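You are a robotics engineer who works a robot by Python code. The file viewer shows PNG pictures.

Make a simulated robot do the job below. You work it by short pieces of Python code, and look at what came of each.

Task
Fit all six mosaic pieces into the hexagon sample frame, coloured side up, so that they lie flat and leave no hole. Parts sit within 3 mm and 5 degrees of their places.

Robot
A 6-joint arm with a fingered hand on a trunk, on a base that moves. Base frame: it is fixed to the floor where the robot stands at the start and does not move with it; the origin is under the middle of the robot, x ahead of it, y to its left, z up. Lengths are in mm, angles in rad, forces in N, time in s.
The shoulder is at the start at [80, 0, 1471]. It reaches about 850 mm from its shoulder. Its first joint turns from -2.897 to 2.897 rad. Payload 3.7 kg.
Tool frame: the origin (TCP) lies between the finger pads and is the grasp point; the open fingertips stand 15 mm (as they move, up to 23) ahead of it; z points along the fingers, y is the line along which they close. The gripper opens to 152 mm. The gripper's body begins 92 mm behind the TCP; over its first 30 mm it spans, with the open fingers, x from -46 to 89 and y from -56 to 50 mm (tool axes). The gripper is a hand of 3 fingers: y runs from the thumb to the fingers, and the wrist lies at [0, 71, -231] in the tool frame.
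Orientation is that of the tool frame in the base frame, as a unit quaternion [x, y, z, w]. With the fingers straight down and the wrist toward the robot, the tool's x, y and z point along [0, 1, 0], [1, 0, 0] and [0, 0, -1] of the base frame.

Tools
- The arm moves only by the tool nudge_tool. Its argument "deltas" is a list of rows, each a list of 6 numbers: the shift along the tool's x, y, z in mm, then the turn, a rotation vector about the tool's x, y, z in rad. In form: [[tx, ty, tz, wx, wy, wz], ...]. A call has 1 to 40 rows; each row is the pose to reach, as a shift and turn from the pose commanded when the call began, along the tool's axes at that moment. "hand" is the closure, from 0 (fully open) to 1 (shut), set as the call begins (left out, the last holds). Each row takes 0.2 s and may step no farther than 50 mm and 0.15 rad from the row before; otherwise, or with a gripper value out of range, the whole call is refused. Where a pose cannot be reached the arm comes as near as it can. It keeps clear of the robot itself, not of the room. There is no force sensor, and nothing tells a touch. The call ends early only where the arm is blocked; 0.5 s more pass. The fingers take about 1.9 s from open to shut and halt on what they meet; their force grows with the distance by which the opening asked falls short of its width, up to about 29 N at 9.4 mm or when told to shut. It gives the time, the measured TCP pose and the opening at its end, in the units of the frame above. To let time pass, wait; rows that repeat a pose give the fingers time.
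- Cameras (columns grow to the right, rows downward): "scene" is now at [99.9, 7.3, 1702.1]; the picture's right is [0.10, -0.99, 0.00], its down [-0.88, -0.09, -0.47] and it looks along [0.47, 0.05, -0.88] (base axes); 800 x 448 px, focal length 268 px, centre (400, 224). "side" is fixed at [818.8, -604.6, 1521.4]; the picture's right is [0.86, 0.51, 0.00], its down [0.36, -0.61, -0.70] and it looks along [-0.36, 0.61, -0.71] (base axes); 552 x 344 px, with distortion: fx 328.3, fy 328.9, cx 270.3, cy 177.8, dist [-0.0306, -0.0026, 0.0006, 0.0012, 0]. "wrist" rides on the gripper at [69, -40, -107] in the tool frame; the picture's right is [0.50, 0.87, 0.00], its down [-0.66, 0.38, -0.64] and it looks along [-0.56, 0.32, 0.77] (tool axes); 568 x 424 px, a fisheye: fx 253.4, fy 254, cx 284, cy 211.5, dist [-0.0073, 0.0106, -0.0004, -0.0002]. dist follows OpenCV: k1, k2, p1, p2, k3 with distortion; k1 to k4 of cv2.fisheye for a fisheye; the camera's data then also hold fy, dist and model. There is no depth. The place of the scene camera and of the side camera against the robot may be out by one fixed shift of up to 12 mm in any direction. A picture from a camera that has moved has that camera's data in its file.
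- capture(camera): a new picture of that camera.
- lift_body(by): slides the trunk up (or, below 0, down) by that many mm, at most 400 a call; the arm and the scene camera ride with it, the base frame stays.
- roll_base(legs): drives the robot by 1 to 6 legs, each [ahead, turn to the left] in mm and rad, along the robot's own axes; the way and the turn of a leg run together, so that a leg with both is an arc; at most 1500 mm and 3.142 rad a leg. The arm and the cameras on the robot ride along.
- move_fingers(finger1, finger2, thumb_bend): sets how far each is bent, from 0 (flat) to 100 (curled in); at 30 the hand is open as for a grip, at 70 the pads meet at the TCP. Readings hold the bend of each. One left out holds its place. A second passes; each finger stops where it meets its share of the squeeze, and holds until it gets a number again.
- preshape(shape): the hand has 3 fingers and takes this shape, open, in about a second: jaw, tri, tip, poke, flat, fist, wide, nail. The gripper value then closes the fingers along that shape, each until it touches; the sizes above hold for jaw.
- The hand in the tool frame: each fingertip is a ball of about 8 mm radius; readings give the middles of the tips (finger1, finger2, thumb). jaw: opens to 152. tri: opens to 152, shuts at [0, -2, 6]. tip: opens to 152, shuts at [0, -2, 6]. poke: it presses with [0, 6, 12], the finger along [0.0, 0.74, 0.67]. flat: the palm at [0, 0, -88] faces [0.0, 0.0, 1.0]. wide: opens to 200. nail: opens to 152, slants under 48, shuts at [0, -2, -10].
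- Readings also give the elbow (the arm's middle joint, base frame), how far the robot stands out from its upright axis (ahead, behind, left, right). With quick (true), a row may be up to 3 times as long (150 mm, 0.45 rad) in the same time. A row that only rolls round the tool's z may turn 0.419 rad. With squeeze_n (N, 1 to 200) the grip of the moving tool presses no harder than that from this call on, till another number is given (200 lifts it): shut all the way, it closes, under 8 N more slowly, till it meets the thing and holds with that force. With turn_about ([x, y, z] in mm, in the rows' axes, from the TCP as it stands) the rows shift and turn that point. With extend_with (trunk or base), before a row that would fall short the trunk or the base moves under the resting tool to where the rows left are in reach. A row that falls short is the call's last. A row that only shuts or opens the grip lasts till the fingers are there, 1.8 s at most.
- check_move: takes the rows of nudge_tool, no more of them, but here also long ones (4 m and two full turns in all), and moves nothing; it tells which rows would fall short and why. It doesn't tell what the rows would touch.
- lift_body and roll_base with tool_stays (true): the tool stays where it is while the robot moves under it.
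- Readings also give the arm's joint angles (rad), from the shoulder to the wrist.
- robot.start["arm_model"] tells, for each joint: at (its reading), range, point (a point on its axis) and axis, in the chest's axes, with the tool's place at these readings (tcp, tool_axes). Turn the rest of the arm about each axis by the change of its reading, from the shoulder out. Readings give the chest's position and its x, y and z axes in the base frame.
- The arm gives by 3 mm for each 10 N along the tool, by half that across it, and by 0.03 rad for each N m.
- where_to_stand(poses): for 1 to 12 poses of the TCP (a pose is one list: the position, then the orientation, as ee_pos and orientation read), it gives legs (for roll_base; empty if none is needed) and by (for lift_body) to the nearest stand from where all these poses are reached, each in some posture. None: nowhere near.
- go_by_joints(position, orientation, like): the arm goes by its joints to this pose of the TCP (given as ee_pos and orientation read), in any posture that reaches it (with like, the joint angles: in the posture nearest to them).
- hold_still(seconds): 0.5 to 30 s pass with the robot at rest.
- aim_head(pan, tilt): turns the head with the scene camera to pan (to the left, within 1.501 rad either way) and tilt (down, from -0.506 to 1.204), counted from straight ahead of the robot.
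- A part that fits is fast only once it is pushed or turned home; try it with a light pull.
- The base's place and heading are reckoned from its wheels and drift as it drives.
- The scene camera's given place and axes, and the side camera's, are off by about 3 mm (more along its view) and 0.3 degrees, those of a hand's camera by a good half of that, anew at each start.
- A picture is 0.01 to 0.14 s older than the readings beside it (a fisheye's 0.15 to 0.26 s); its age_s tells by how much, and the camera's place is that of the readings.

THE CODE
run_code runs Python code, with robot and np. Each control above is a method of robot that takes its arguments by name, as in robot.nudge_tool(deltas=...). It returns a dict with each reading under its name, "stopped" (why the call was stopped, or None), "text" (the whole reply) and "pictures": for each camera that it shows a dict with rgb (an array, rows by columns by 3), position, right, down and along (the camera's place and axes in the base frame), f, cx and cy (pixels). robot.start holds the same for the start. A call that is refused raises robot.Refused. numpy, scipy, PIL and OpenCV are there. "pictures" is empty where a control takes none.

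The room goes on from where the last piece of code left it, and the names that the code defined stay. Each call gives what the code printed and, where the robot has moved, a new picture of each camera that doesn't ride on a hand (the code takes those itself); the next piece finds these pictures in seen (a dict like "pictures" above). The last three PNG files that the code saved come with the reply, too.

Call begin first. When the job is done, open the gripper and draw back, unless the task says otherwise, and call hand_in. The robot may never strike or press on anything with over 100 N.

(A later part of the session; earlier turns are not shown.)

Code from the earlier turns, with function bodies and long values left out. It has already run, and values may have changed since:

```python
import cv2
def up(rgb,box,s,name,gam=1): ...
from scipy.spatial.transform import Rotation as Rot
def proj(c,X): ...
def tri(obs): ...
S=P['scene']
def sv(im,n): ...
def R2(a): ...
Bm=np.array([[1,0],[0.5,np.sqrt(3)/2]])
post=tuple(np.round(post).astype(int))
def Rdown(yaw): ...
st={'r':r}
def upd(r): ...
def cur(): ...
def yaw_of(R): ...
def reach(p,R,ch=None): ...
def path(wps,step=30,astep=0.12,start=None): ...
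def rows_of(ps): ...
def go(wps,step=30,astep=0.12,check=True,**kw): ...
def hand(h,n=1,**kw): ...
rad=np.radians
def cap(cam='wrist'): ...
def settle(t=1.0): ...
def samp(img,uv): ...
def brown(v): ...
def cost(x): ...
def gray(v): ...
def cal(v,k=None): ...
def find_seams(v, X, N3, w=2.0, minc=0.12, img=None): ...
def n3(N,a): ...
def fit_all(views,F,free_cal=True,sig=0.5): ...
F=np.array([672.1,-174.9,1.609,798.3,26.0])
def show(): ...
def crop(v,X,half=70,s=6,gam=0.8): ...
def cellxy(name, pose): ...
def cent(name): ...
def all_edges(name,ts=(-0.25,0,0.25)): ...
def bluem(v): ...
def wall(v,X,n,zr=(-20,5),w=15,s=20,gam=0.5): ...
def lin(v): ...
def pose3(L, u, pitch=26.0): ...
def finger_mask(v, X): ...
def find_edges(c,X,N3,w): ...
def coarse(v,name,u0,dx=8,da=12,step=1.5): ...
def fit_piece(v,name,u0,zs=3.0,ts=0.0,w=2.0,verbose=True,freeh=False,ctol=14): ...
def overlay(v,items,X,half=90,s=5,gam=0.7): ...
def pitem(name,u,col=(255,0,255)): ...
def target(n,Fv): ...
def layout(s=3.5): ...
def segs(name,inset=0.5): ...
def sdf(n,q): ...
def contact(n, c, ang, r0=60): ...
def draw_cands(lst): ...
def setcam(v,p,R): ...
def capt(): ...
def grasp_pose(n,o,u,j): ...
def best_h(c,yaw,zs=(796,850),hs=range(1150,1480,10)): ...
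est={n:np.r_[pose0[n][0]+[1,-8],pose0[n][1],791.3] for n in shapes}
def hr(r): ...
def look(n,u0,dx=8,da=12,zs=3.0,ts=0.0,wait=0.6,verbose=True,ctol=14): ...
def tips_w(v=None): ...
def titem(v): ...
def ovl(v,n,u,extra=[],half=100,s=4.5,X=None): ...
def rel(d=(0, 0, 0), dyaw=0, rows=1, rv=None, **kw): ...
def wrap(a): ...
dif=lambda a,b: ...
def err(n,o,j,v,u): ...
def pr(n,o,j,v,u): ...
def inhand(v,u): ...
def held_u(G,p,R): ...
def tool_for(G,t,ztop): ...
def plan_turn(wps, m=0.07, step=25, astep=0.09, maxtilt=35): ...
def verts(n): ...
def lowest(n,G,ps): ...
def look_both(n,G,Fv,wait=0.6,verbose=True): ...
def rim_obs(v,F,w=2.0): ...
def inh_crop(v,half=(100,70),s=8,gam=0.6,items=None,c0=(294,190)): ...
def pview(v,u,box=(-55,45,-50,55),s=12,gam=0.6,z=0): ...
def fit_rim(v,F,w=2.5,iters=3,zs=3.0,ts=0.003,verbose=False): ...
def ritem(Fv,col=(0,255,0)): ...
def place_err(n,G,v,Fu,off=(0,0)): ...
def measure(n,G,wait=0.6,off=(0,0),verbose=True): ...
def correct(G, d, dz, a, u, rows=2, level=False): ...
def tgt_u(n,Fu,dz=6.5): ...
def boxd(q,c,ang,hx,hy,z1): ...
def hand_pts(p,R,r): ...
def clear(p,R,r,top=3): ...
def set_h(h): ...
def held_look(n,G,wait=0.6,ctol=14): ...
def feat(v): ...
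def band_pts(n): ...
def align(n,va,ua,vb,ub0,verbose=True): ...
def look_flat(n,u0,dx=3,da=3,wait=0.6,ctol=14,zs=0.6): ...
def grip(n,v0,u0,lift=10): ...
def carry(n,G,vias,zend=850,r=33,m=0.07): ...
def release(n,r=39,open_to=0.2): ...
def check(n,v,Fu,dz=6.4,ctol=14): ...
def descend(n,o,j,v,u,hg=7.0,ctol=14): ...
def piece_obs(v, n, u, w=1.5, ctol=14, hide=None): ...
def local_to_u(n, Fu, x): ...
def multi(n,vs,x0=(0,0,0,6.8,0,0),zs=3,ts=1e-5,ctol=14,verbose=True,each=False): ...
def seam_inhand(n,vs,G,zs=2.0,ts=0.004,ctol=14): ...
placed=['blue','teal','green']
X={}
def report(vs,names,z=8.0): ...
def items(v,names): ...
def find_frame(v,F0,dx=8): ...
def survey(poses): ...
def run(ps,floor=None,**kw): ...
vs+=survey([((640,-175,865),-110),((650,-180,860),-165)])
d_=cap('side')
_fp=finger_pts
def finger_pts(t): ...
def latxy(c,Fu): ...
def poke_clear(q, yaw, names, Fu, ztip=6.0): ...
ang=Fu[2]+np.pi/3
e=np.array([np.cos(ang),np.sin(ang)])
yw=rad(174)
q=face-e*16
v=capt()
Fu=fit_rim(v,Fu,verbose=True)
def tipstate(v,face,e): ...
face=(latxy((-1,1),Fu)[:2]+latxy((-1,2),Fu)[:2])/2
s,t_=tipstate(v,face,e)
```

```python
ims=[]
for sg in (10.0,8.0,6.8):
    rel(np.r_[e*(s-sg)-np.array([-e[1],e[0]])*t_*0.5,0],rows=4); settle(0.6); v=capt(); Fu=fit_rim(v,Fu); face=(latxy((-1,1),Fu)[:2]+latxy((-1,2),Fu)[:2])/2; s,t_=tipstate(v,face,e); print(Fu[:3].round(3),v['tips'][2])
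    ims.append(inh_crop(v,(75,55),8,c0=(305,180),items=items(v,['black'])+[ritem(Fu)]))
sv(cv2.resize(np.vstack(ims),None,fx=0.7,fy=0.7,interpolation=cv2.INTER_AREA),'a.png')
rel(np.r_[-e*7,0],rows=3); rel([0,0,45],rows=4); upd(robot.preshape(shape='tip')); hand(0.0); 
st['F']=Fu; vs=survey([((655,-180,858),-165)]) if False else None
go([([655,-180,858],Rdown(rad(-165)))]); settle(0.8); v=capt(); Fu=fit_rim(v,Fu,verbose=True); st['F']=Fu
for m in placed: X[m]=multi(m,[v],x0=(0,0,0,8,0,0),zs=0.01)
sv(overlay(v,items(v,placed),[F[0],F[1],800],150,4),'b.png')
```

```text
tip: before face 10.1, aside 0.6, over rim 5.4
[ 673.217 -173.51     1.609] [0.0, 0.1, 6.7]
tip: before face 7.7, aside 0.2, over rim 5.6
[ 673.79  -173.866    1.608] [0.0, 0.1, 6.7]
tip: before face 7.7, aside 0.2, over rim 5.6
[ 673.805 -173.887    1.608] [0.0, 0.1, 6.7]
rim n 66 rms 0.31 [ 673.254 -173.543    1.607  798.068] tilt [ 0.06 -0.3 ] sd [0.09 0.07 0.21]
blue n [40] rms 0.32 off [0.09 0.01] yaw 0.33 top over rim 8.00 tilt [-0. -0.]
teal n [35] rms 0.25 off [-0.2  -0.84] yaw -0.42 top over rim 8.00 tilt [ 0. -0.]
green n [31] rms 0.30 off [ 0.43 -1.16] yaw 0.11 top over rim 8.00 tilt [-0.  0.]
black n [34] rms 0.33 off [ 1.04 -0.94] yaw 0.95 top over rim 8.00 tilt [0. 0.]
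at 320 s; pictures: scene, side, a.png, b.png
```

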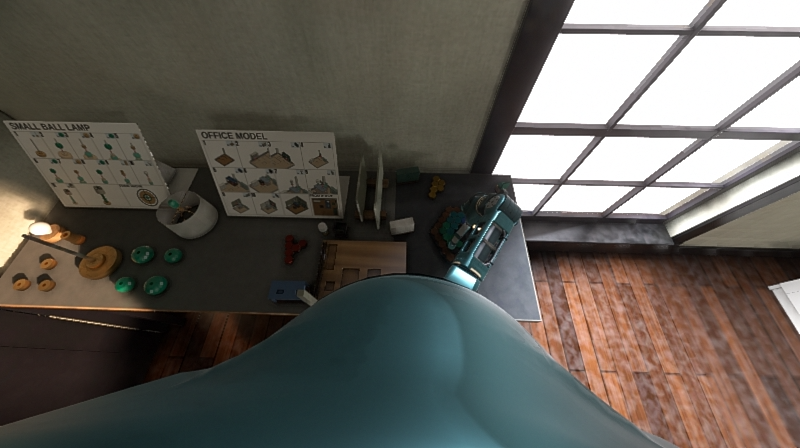

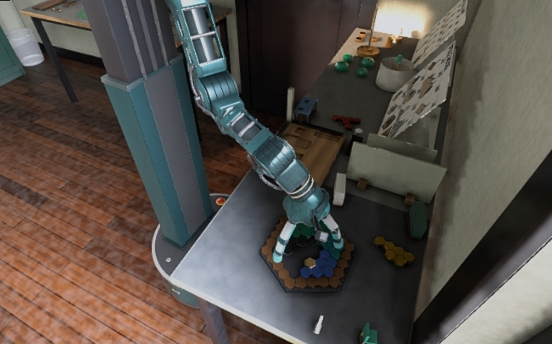

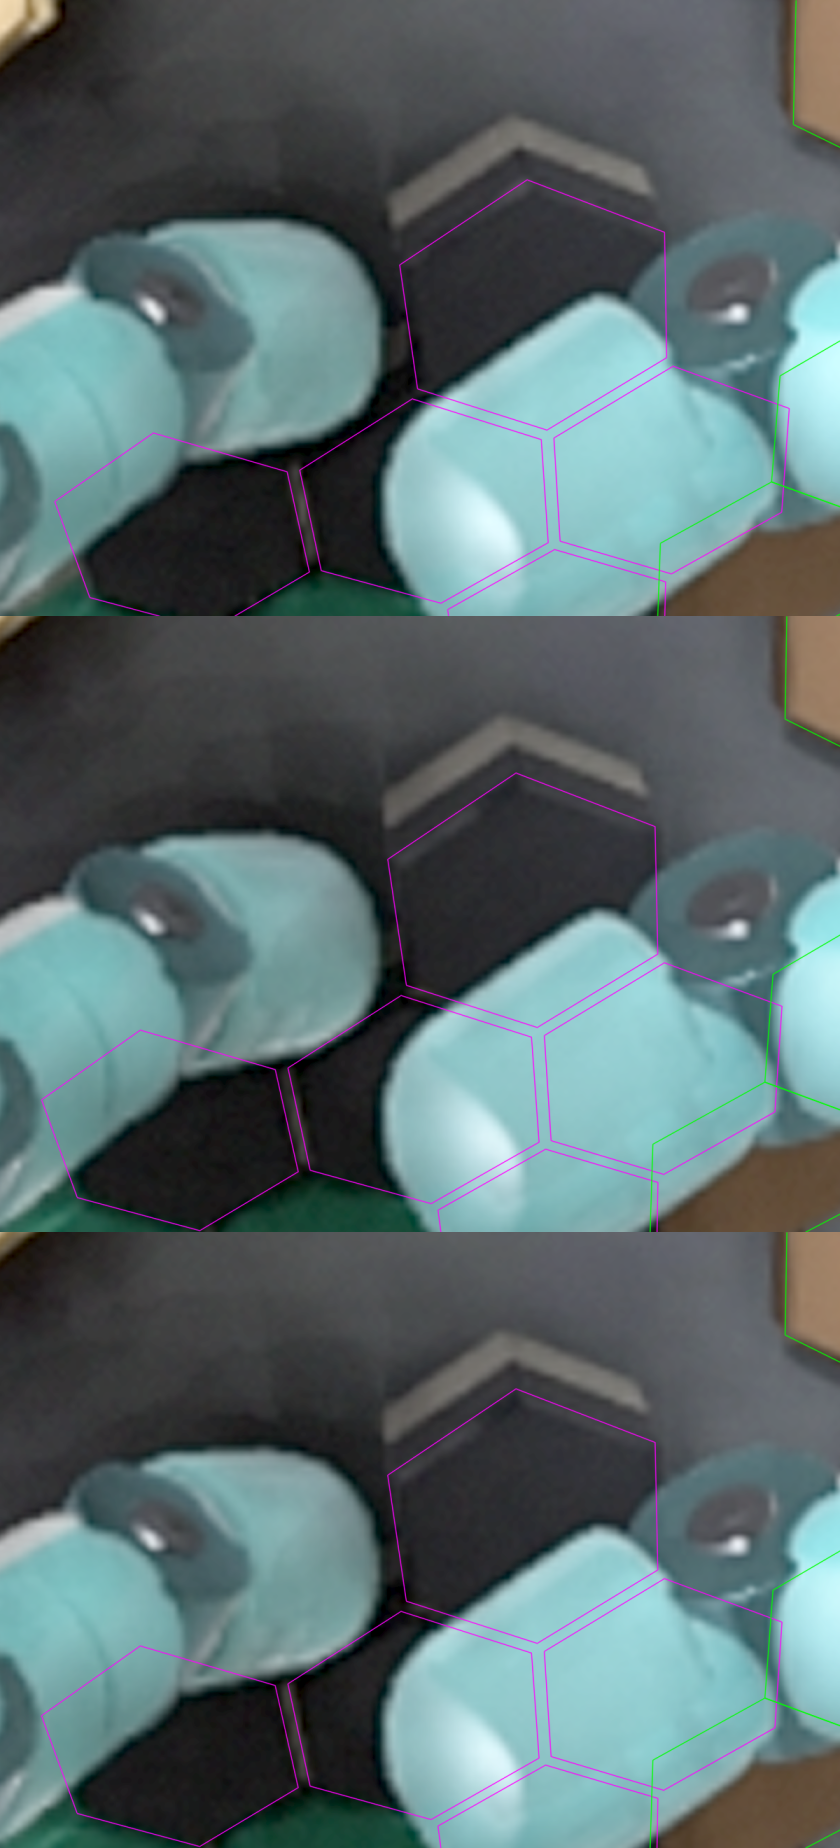

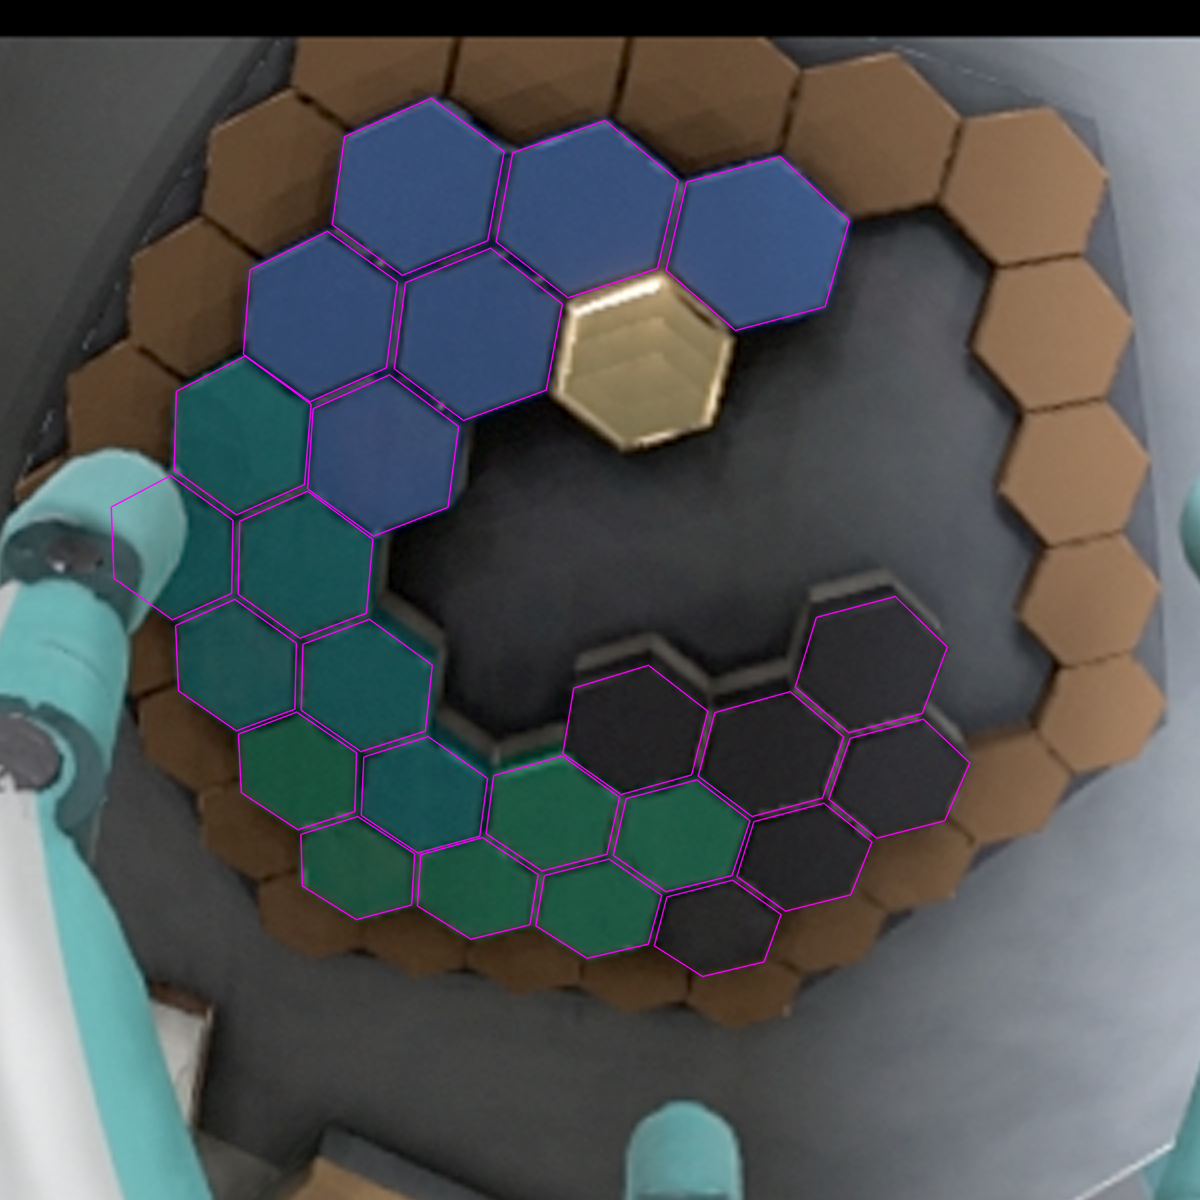

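```python
def push(c_from,c_to,yw,s_end,s0=15,names=None,aside=0.0):
    names=names or placed; Fu=st['F']
    def geo(Fu):
        a=latxy(c_from,Fu)[:2]; b=latxy(c_to,Fu)[:2]; e=(b-a)/np.linalg.norm(b-a); return (a+b)/2+np.array([-e[1],e[0]])*aside,e
    face,e=geo(Fu); q=face-e*s0; print(poke_clear(q,yw,names,Fu),reach([q[0],q[1],810],Rdown(yw))[0])
    go([([q[0],q[1],832],Rdown(yw))],step=15); settle(0.6); v=capt(); Fu=fit_rim(v,Fu); face,e=geo(Fu); q=face-e*s0
    rel(np.r_[q,Fu[3]+6+6.5]-v['tool'][0],rows=5); settle(0.6); v=capt(); Fu=fit_rim(v,Fu); face,e=geo(Fu); s,t_=tipstate(v,face,e)
    rel(np.r_[e*(s-s_end)-np.array([-e[1],e[0]])*t_,0],rows=8); settle(0.6); v=capt(); Fu=fit_rim(v,Fu); face,e=geo(Fu); tipstate(v,face,e); print(Fu[:3].round(3),v['tips'][2])
    rel(np.r_[-e*7,0],rows=3); rel([0,0,24],rows=3); st['F']=Fu; return v
def inspect(p,y,names=None):
    rel([0,0,20]); upd(robot.preshape(shape='tip')); hand(0.0)
    go([(p,Rdown(rad(y)))]); settle(0.8); v=capt(); st['F']=fit_rim(v,st['F'],verbose=True)
    for m in names or placed: X[m]=multi(m,[v],x0=(0,0,0,8,0,0),zs=0.01)
    return v
upd(robot.preshape(shape='poke')); settle(1.0)
vp=push((-1,1),(-1,2),rad(174),5.3)
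v=inspect([655,-180,858],-165)
sv(inh_crop(vp,(110,90),5,c0=(305,180),items=items(vp,['black'])+[ritem(vp['rim'])]),'a.png')
sv(overlay(v,items(v,placed),[F[0],F[1],800],150,4),'b.png')
```

```text
{'blue': 24.7, 'teal': 38.1, 'green': 21.0, 'black': 3.5, 'post': 14.4} 0.3335179648248259
tip: before face 15.2, aside 0.3, over rim 6.3
tip: before face 6.1, aside 0.0, over rim 6.8
[ 674.012 -173.637    1.61 ] [0.5, -0.1, 5.8]
rim n 64 rms 0.23 [ 673.471 -172.785    1.607  798.274] tilt [ 0.25 -0.31] sd [0.08 0.07 0.2 ]
blue n [40] rms 0.26 off [ 0.03 -0.06] yaw 0.61 top over rim 8.00 tilt [0. 0.]
teal n [34] rms 0.31 off [-0.44 -0.86] yaw 0.32 top over rim 8.00 tilt [-0. -0.]
green n [32] rms 0.18 off [ 0.17 -0.88] yaw 0.60 top over rim 8.00 tilt [ 0. -0.]
black n [35] rms 0.33 off [-0.51 -0.32] yaw 0.65 top over rim 8.00 tilt [0. 0.]
at 335 s; pictures: scene, side, a.png, b.png
```

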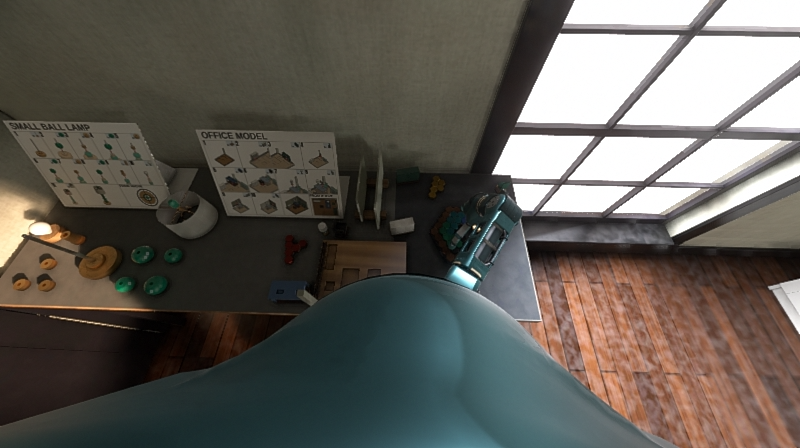

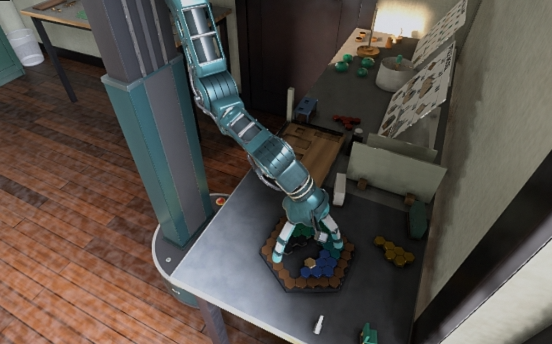

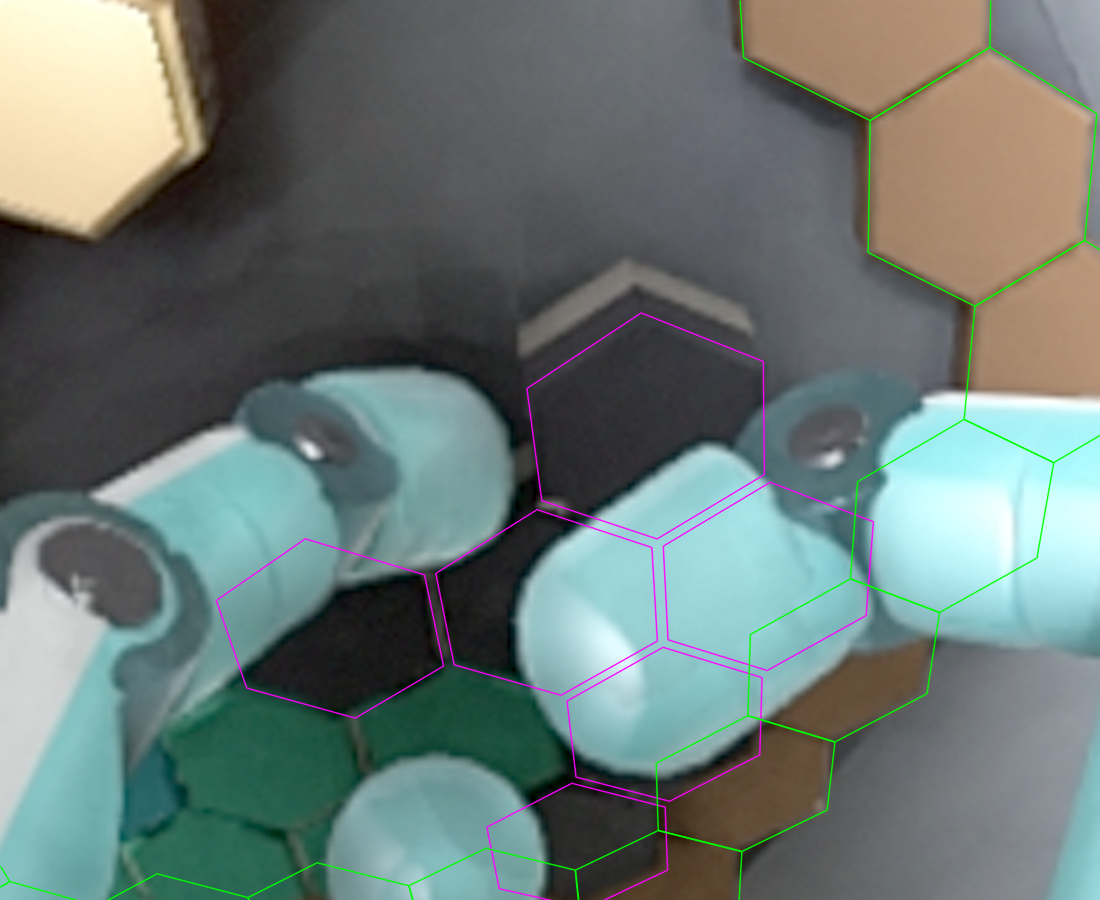

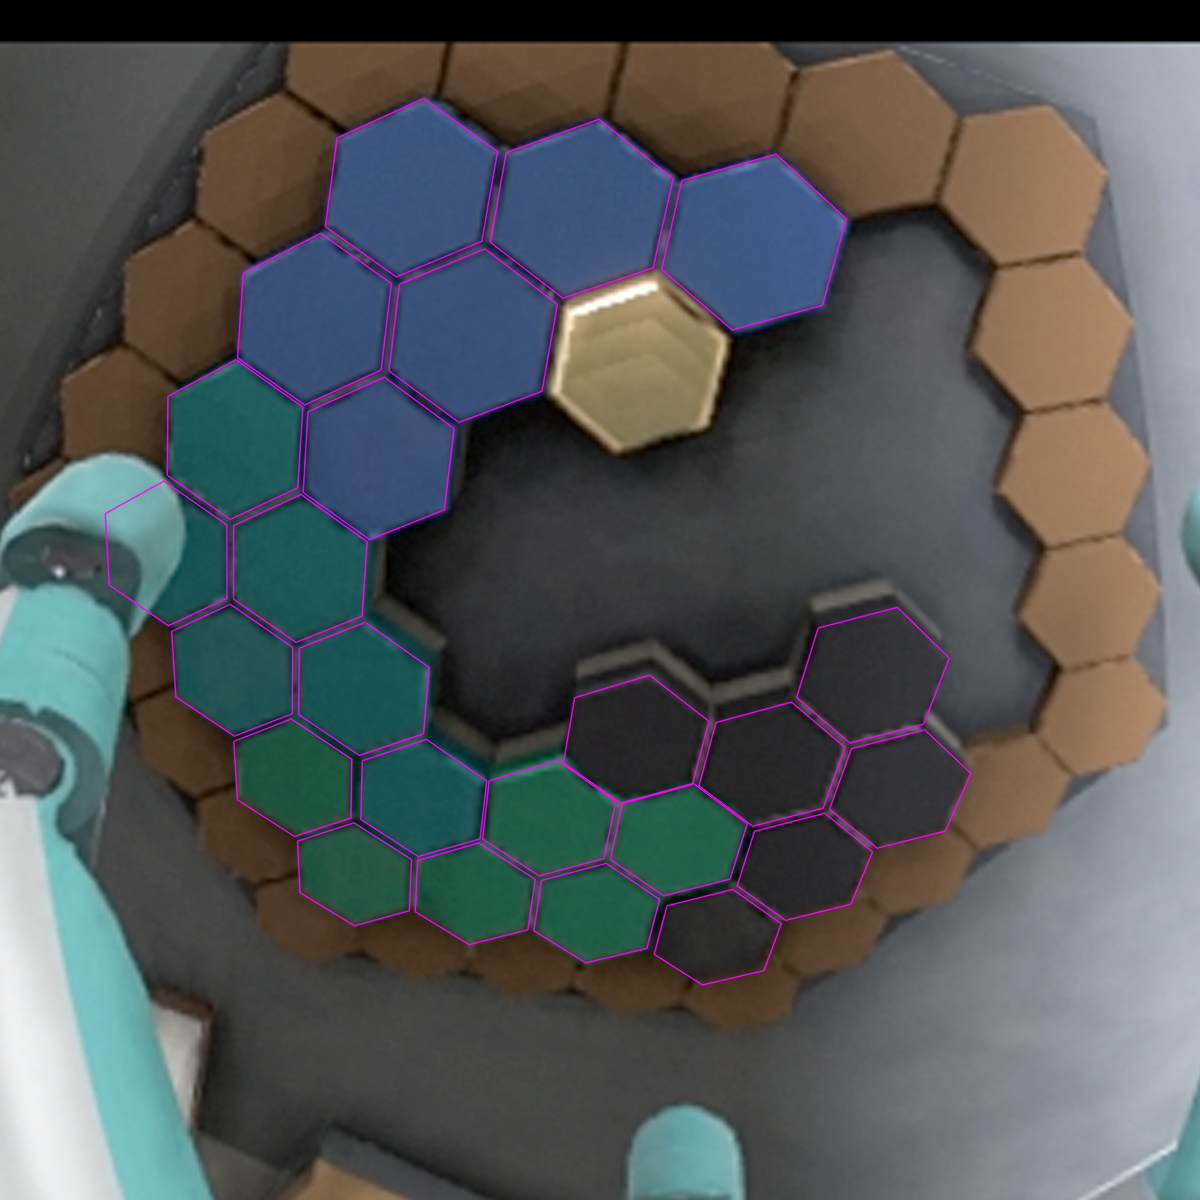

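```python
go([([560,-150,900],Rdown(rad(-160)))],hand=hr(32))
upd(robot.roll_base(legs=[[100,0]])); settle(1.5); show()
set_h(1435)
n='red'; j=0; o=(np.array([-2.17,3.75]),90,np.full(3,23.7))
c,y=grasp_pose(n,o,est[n],j); print(c,np.degrees(y),clear([c[0],c[1],798],Rdown(y),31),best_h(c,y,(796,900)))
p,R=cur()
ps=plan_turn([(p,yaw_of(R)),([600,-60,905],rad(-145)),([550,120,905],rad(-105)),([535,280,905],rad(-85)),([c[0]-10,c[1],905],y)])
print(min([clear(*x,32,1)[0] for x in ps],key=lambda a:a[1]))
print(robot.check_move(deltas=rows_of(ps))['text'])
```

```text
t 339.4 p [ 656.8 -150.4  898.8] yaw -160.3 tilt 0.0 w 46.8 tip tips [[28.2, 16.4, 5.9], [-28.3, 17.1, 6.3], [0.1, -31.8, 6.5]] q [0.564, 0.098, 0.0, 1.852, 0.532, -1.487, 2.316] chest [235.9, -0.7, 1401.0]
[552.70815348 396.33410838] -73.89314320440785 [('poster', 11.5), ('office', 36.0), ('lamp', 47.8)] (1220, 1460, np.float64(0.71))
rows 25 tilt max 0.0 ends 0.0 0.0 margin 0.47 max dq 0.1 min elbow 1.41
('poster', 16.7)
every row is in reach
fingertips at the last pose, as now bent (base frame): [[575.0, 388.0, 899.0], [522.0, 373.0, 899.0], [535.0, 427.0, 899.0]]
at 341 s; pictures: scene, side
```

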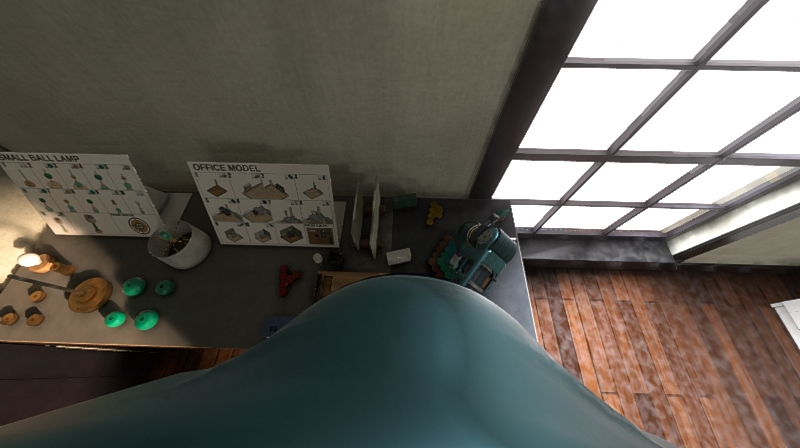

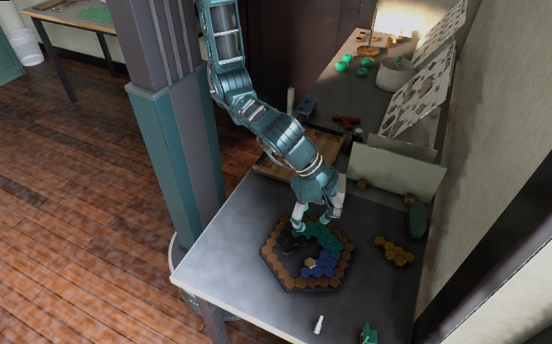

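```python
S2=seen['scene']
for nm,a,b in [('top right',(347,119),(331,165)),('bottom right',(354,196),(334,247)),('top left',(227,118),(187,163)),('bottom left',(248,195),(217,247))]:
    print(nm,tri([(S,np.array(a,float)),(S2,np.array(b,float))]))
k=[i for i,x in enumerate(ps) if x[0][1]<=285][-1]
run(ps[:k+1],floor=880); settle(0.8); v=capt(); show()
up(v['rgb'],(0,0,568,424),2.5,'a.png',0.6)
```

```text
top right (array([ 838.73275024,  266.95313034, 1051.74103839]), [array([1. , 0.5]), array([-1.2, -0.5])])
bottom right (array([660.58260543, 251.22231779, 848.90365393]), [array([-2. , -0.8]), array([2.4, 0.8])])
top left (array([ 799.64877505,  686.57947387, 1053.20117171]), [array([0.1, 0.1]), array([-0.2, -0.1])])
bottom left (array([628.18013798, 657.16222702, 833.87681029]), [array([0.4, 0.2]), array([-0.5, -0.2])])
t 345.9 p [535.8 280.1 905.9] yaw -85.2 tilt 0.1 w 46.8 tip tips [[28.2, 16.4, 5.9], [-28.3, 17.1, 6.3], [0.1, -31.8, 6.5]] q [-0.75, 0.037, 0.0, 1.829, 0.534, -1.41, 2.276] chest [235.4, -1.1, 1432.7]
at 346 s; pictures: scene, side, a.png
```

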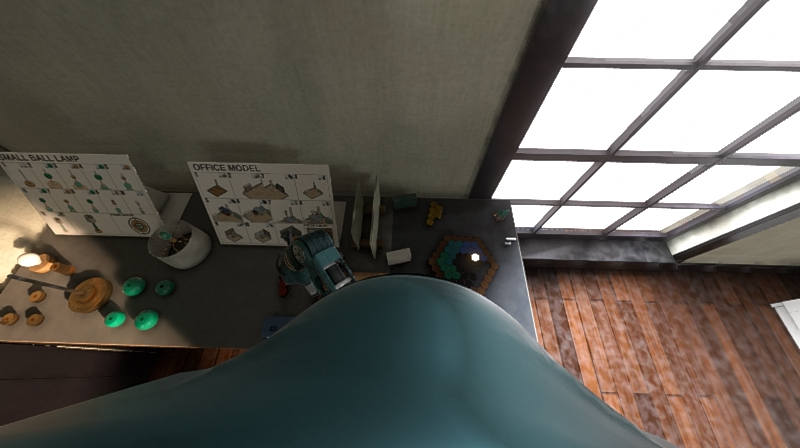

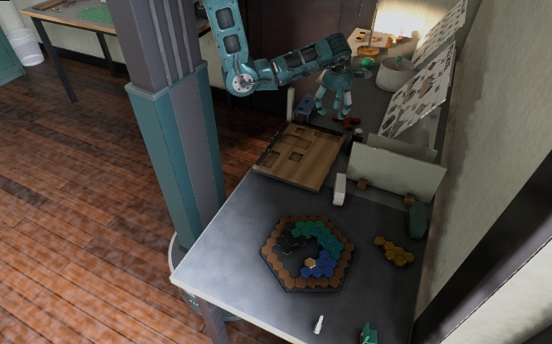

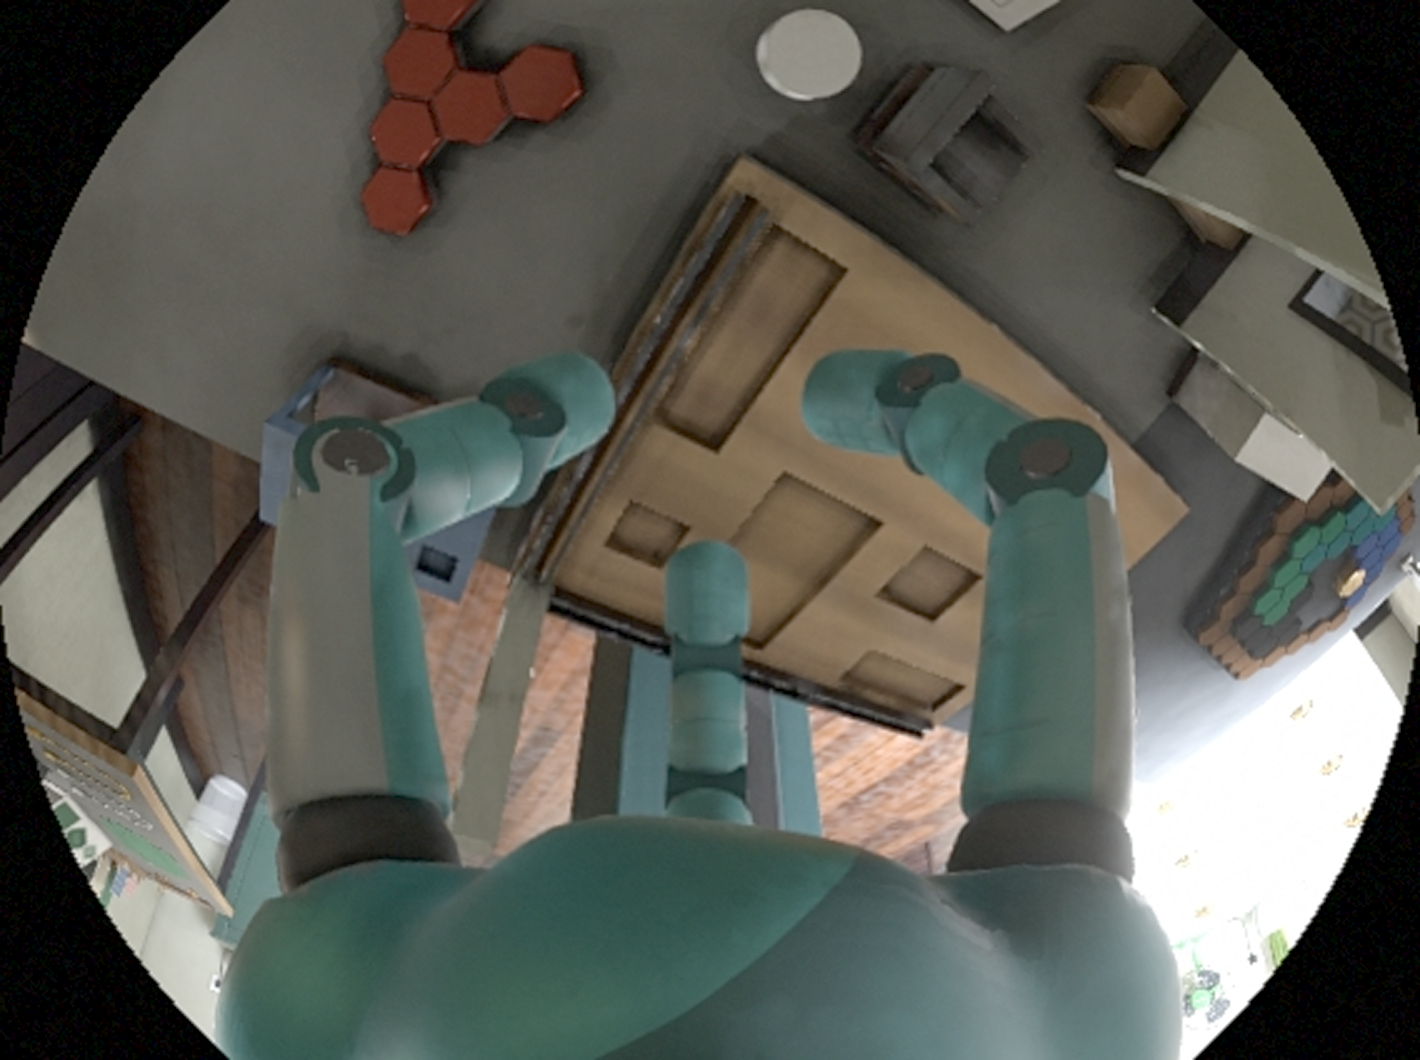

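```python
vr,u=look_flat(n,est[n],12,9,wait=0); print(u[:4],np.degrees(u[2])); est[n]=u[:4]
c,y=grasp_pose(n,o,est[n],j)
go([([c[0]-8,c[1],880],Rdown(y)),([c[0],c[1],840],Rdown(y))],step=15,hand=hr(31))
v,u=look_flat(n,est[n],4,5); pr(n,o,j,v,u); show()
sv(ovl(v,n,u,half=150,s=4),'a.png')
```

```text
[5.54147615e+02 4.03117445e+02 2.74165853e-01 7.90883432e+02] 15.708546274501911
h 47.69 dxy [0.17 1.29] dyaw 0.29 ztop 790.9 tilt [ 0. -0.] tips z [6.2 6.  6.4] r [31.2 31.3 30.3]
t 349.2 p [551.6 405.7 838. ] yaw -74.1 tilt 0.3 w 45.5 tip tips [[27.2, 15.2, 6.2], [-27.3, 15.4, 6.0], [0.5, -30.3, 6.4]] q [-0.927, 0.41, 0.0, 1.047, 0.618, -1.082, 2.028] chest [236.3, -1.0, 1433.5]
at 349 s; pictures: scene, side, a.png
```

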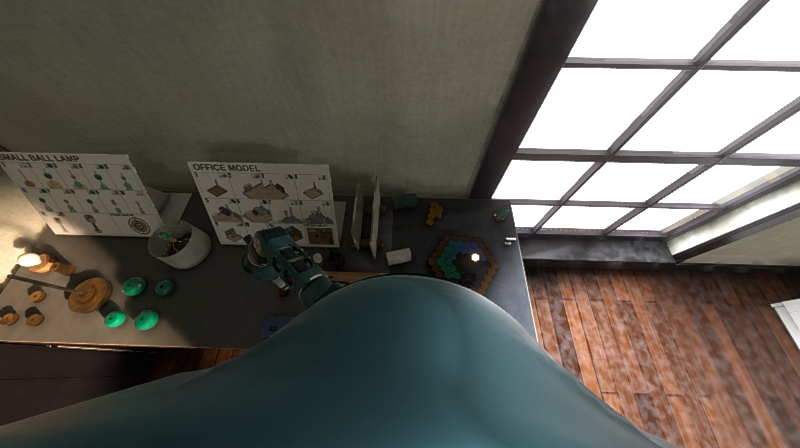

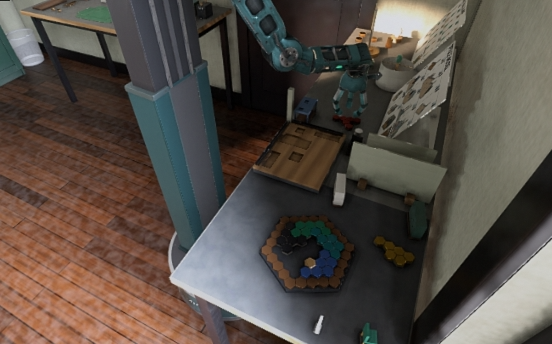

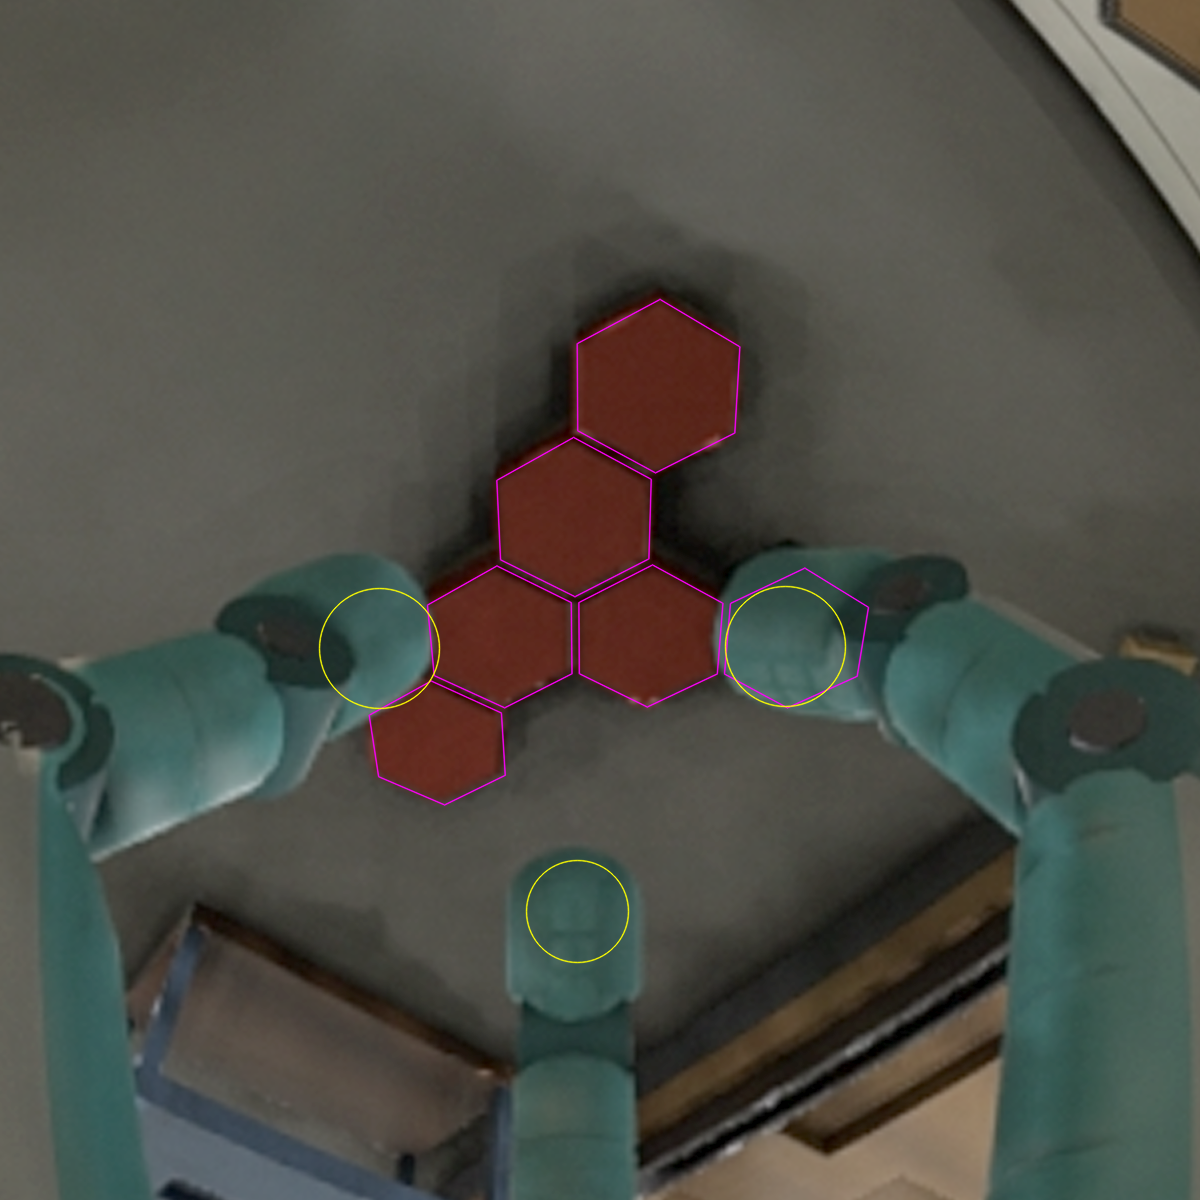

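```python
v,u=descend(n,o,j,v,u,hg=7.0); show(); v0,u0=v,u
v,u,G=grip(n,v,u); vg,ug_=v,u
seam_inhand(n,[v],G); seam_inhand(n,[v],G,zs=0.01,ts=1e-4)
print(np.degrees(u[4:6]))
```

```text
h 19.96 dxy [0.06 0.59] dyaw -0.15 ztop 791.4 tilt [0. 0.] tips z [6.2 6.  6.4] r [31.2 31.3 30.3]
h 5.66 dxy [ 0.5  -0.17] dyaw -0.34 ztop 791.8 tilt [ 0. -0.] tips z [6.2 6.  6.4] r [31.2 31.3 30.3]
h 6.74 dxy [ 0.42 -0.52] dyaw -0.44 ztop 791.4 tilt [ 0. -0.] tips z [6.2 6.  6.4] r [31.2 31.3 30.3]
t 353.8 p [551.7 406.8 798.3] yaw -74.1 tilt 0.3 w 45.5 tip tips [[27.2, 15.2, 6.2], [-27.3, 15.4, 6.0], [0.5, -30.3, 6.4]] q [-0.93, 0.489, 0.0, 0.738, 0.71, -0.897, 1.862] chest [236.4, -1.7, 1435.1]
align rms 2.87 of 3.97 gain 0.8 moved on closing [-0.48  0.6  -0.11] [-0.4  -0.09  0.15]
G [2.05 3.74 6.66] tips r [22.7 21.6 22. ]
align rms 1.24 of 3.97 gain 1.01 moved on lifting [-0.11  0.04  0.18] [ 0.19  0.15 -0.09]
seam in-hand n [28] rms 0.29 dG [ 0.63 -0.69 -0.91] [-0.12  0.32 -2.17]
seam in-hand n [28] rms 0.33 dG [ 0.8  -0.78 -1.2 ] [-0.    0.   -2.02]
[0.09815898 0.28482383]
at 359 s; pictures: scene, side, a.png
```

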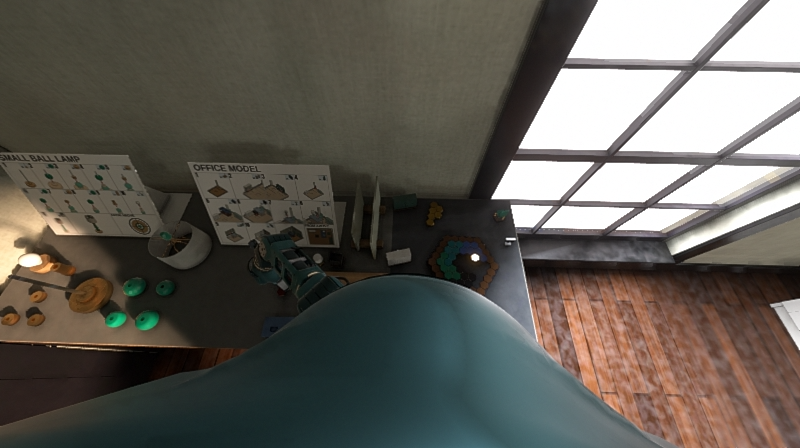

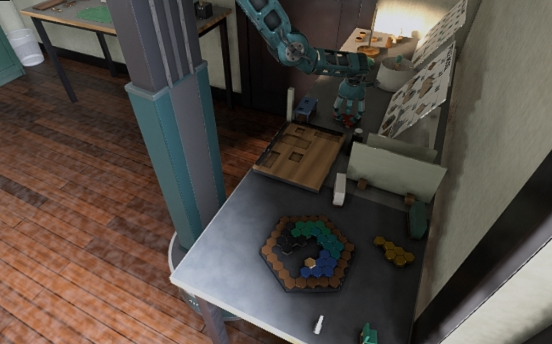

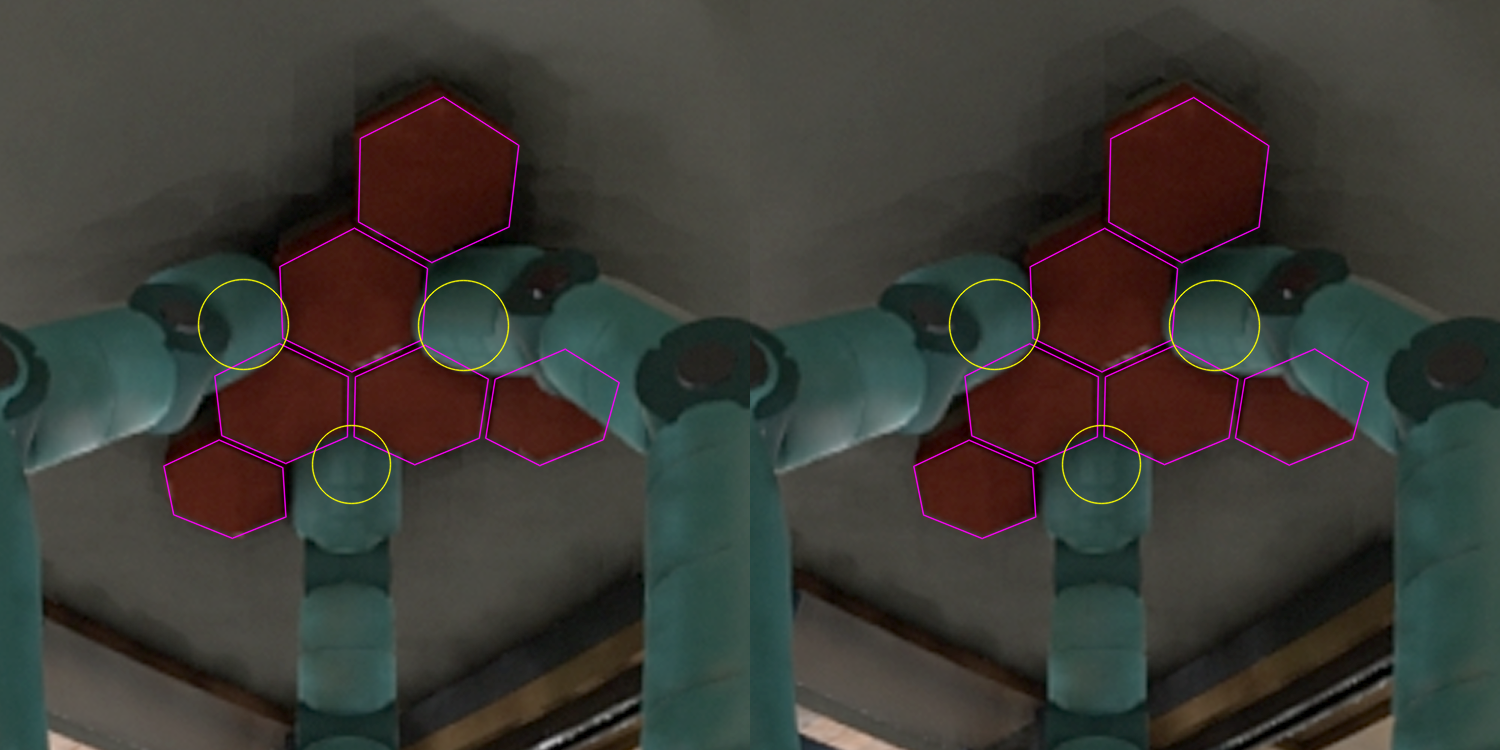

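```python
p,R=cur(); y0=yaw_of(R)
ps=plan_turn([(p,y0),([p[0]-4,p[1],850],y0),([535,p[1]-10,890],y0),([525,280,890],rad(-85)),([545,120,890],rad(-105)),([590,-60,885],rad(-135)),([620,-200,865],rad(-135))],step=20)
print(min([clear(*x,23,2)[int(clear(*x,23,1)[0][0]=='poster')] for x in ps],key=lambda a:a[1]))
print(robot.check_move(deltas=rows_of(ps))['text'])
run(ps); settle(0.8); v=capt(); show()
st['F']=find_frame(v,F)
u=held_u(G,*v['tool']); uf=fit_piece(v,n,u,zs=0.05,w=2); print(inhand(v,uf)[0],np.degrees(uf[2]-u[2])); seam_inhand(n,[v],G,zs=0.01,ts=1e-4); vm=v
sv(inh_crop(v,(110,90),7,c0=(290,170),items=[pitem(n,u)]),'a.png')
```

```text
rows 39 tilt max 0.0 ends 0.0 0.0 margin 0.37 max dq 0.1 min elbow 0.93
('chair', 34.9)
every row is in reach
fingertips at the last pose, as now bent (base frame): [[623.0, -222.0, 858.0], [596.0, -194.0, 858.0], [633.0, -185.0, 858.0]]
t 367.7 p [ 616.6 -200.4  864.4] yaw -135.2 tilt 0.2 w 28.9 tip tips [[19.7, 10.9, 5.7], [-18.7, 10.8, 6.3], [0.5, -20.3, 5.5]] q [0.787, 0.164, 0.0, 1.499, 0.705, -1.642, 1.634] chest [235.6, -2.1, 1436.8]
rim n 39 rms 0.31 [ 671.218 -173.059    1.607  798.232] tilt [ 0.29 -0.25] sd [0.06 0.09 0.25]
red n 65 med 0.33 xy [ 617.62 -205.22] a -45.51 z 858.13 tilt [ 0.56 -0.2 ] h [0.77 0.85]
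[3.43513043 2.34971408 5.74936596] 0.61653222398283
seam in-hand n [21] rms 0.15 dG [ 1.31 -0.73 -1.2 ] [-0.    0.   -1.08]
at 368 s; pictures: scene, side, a.png
```

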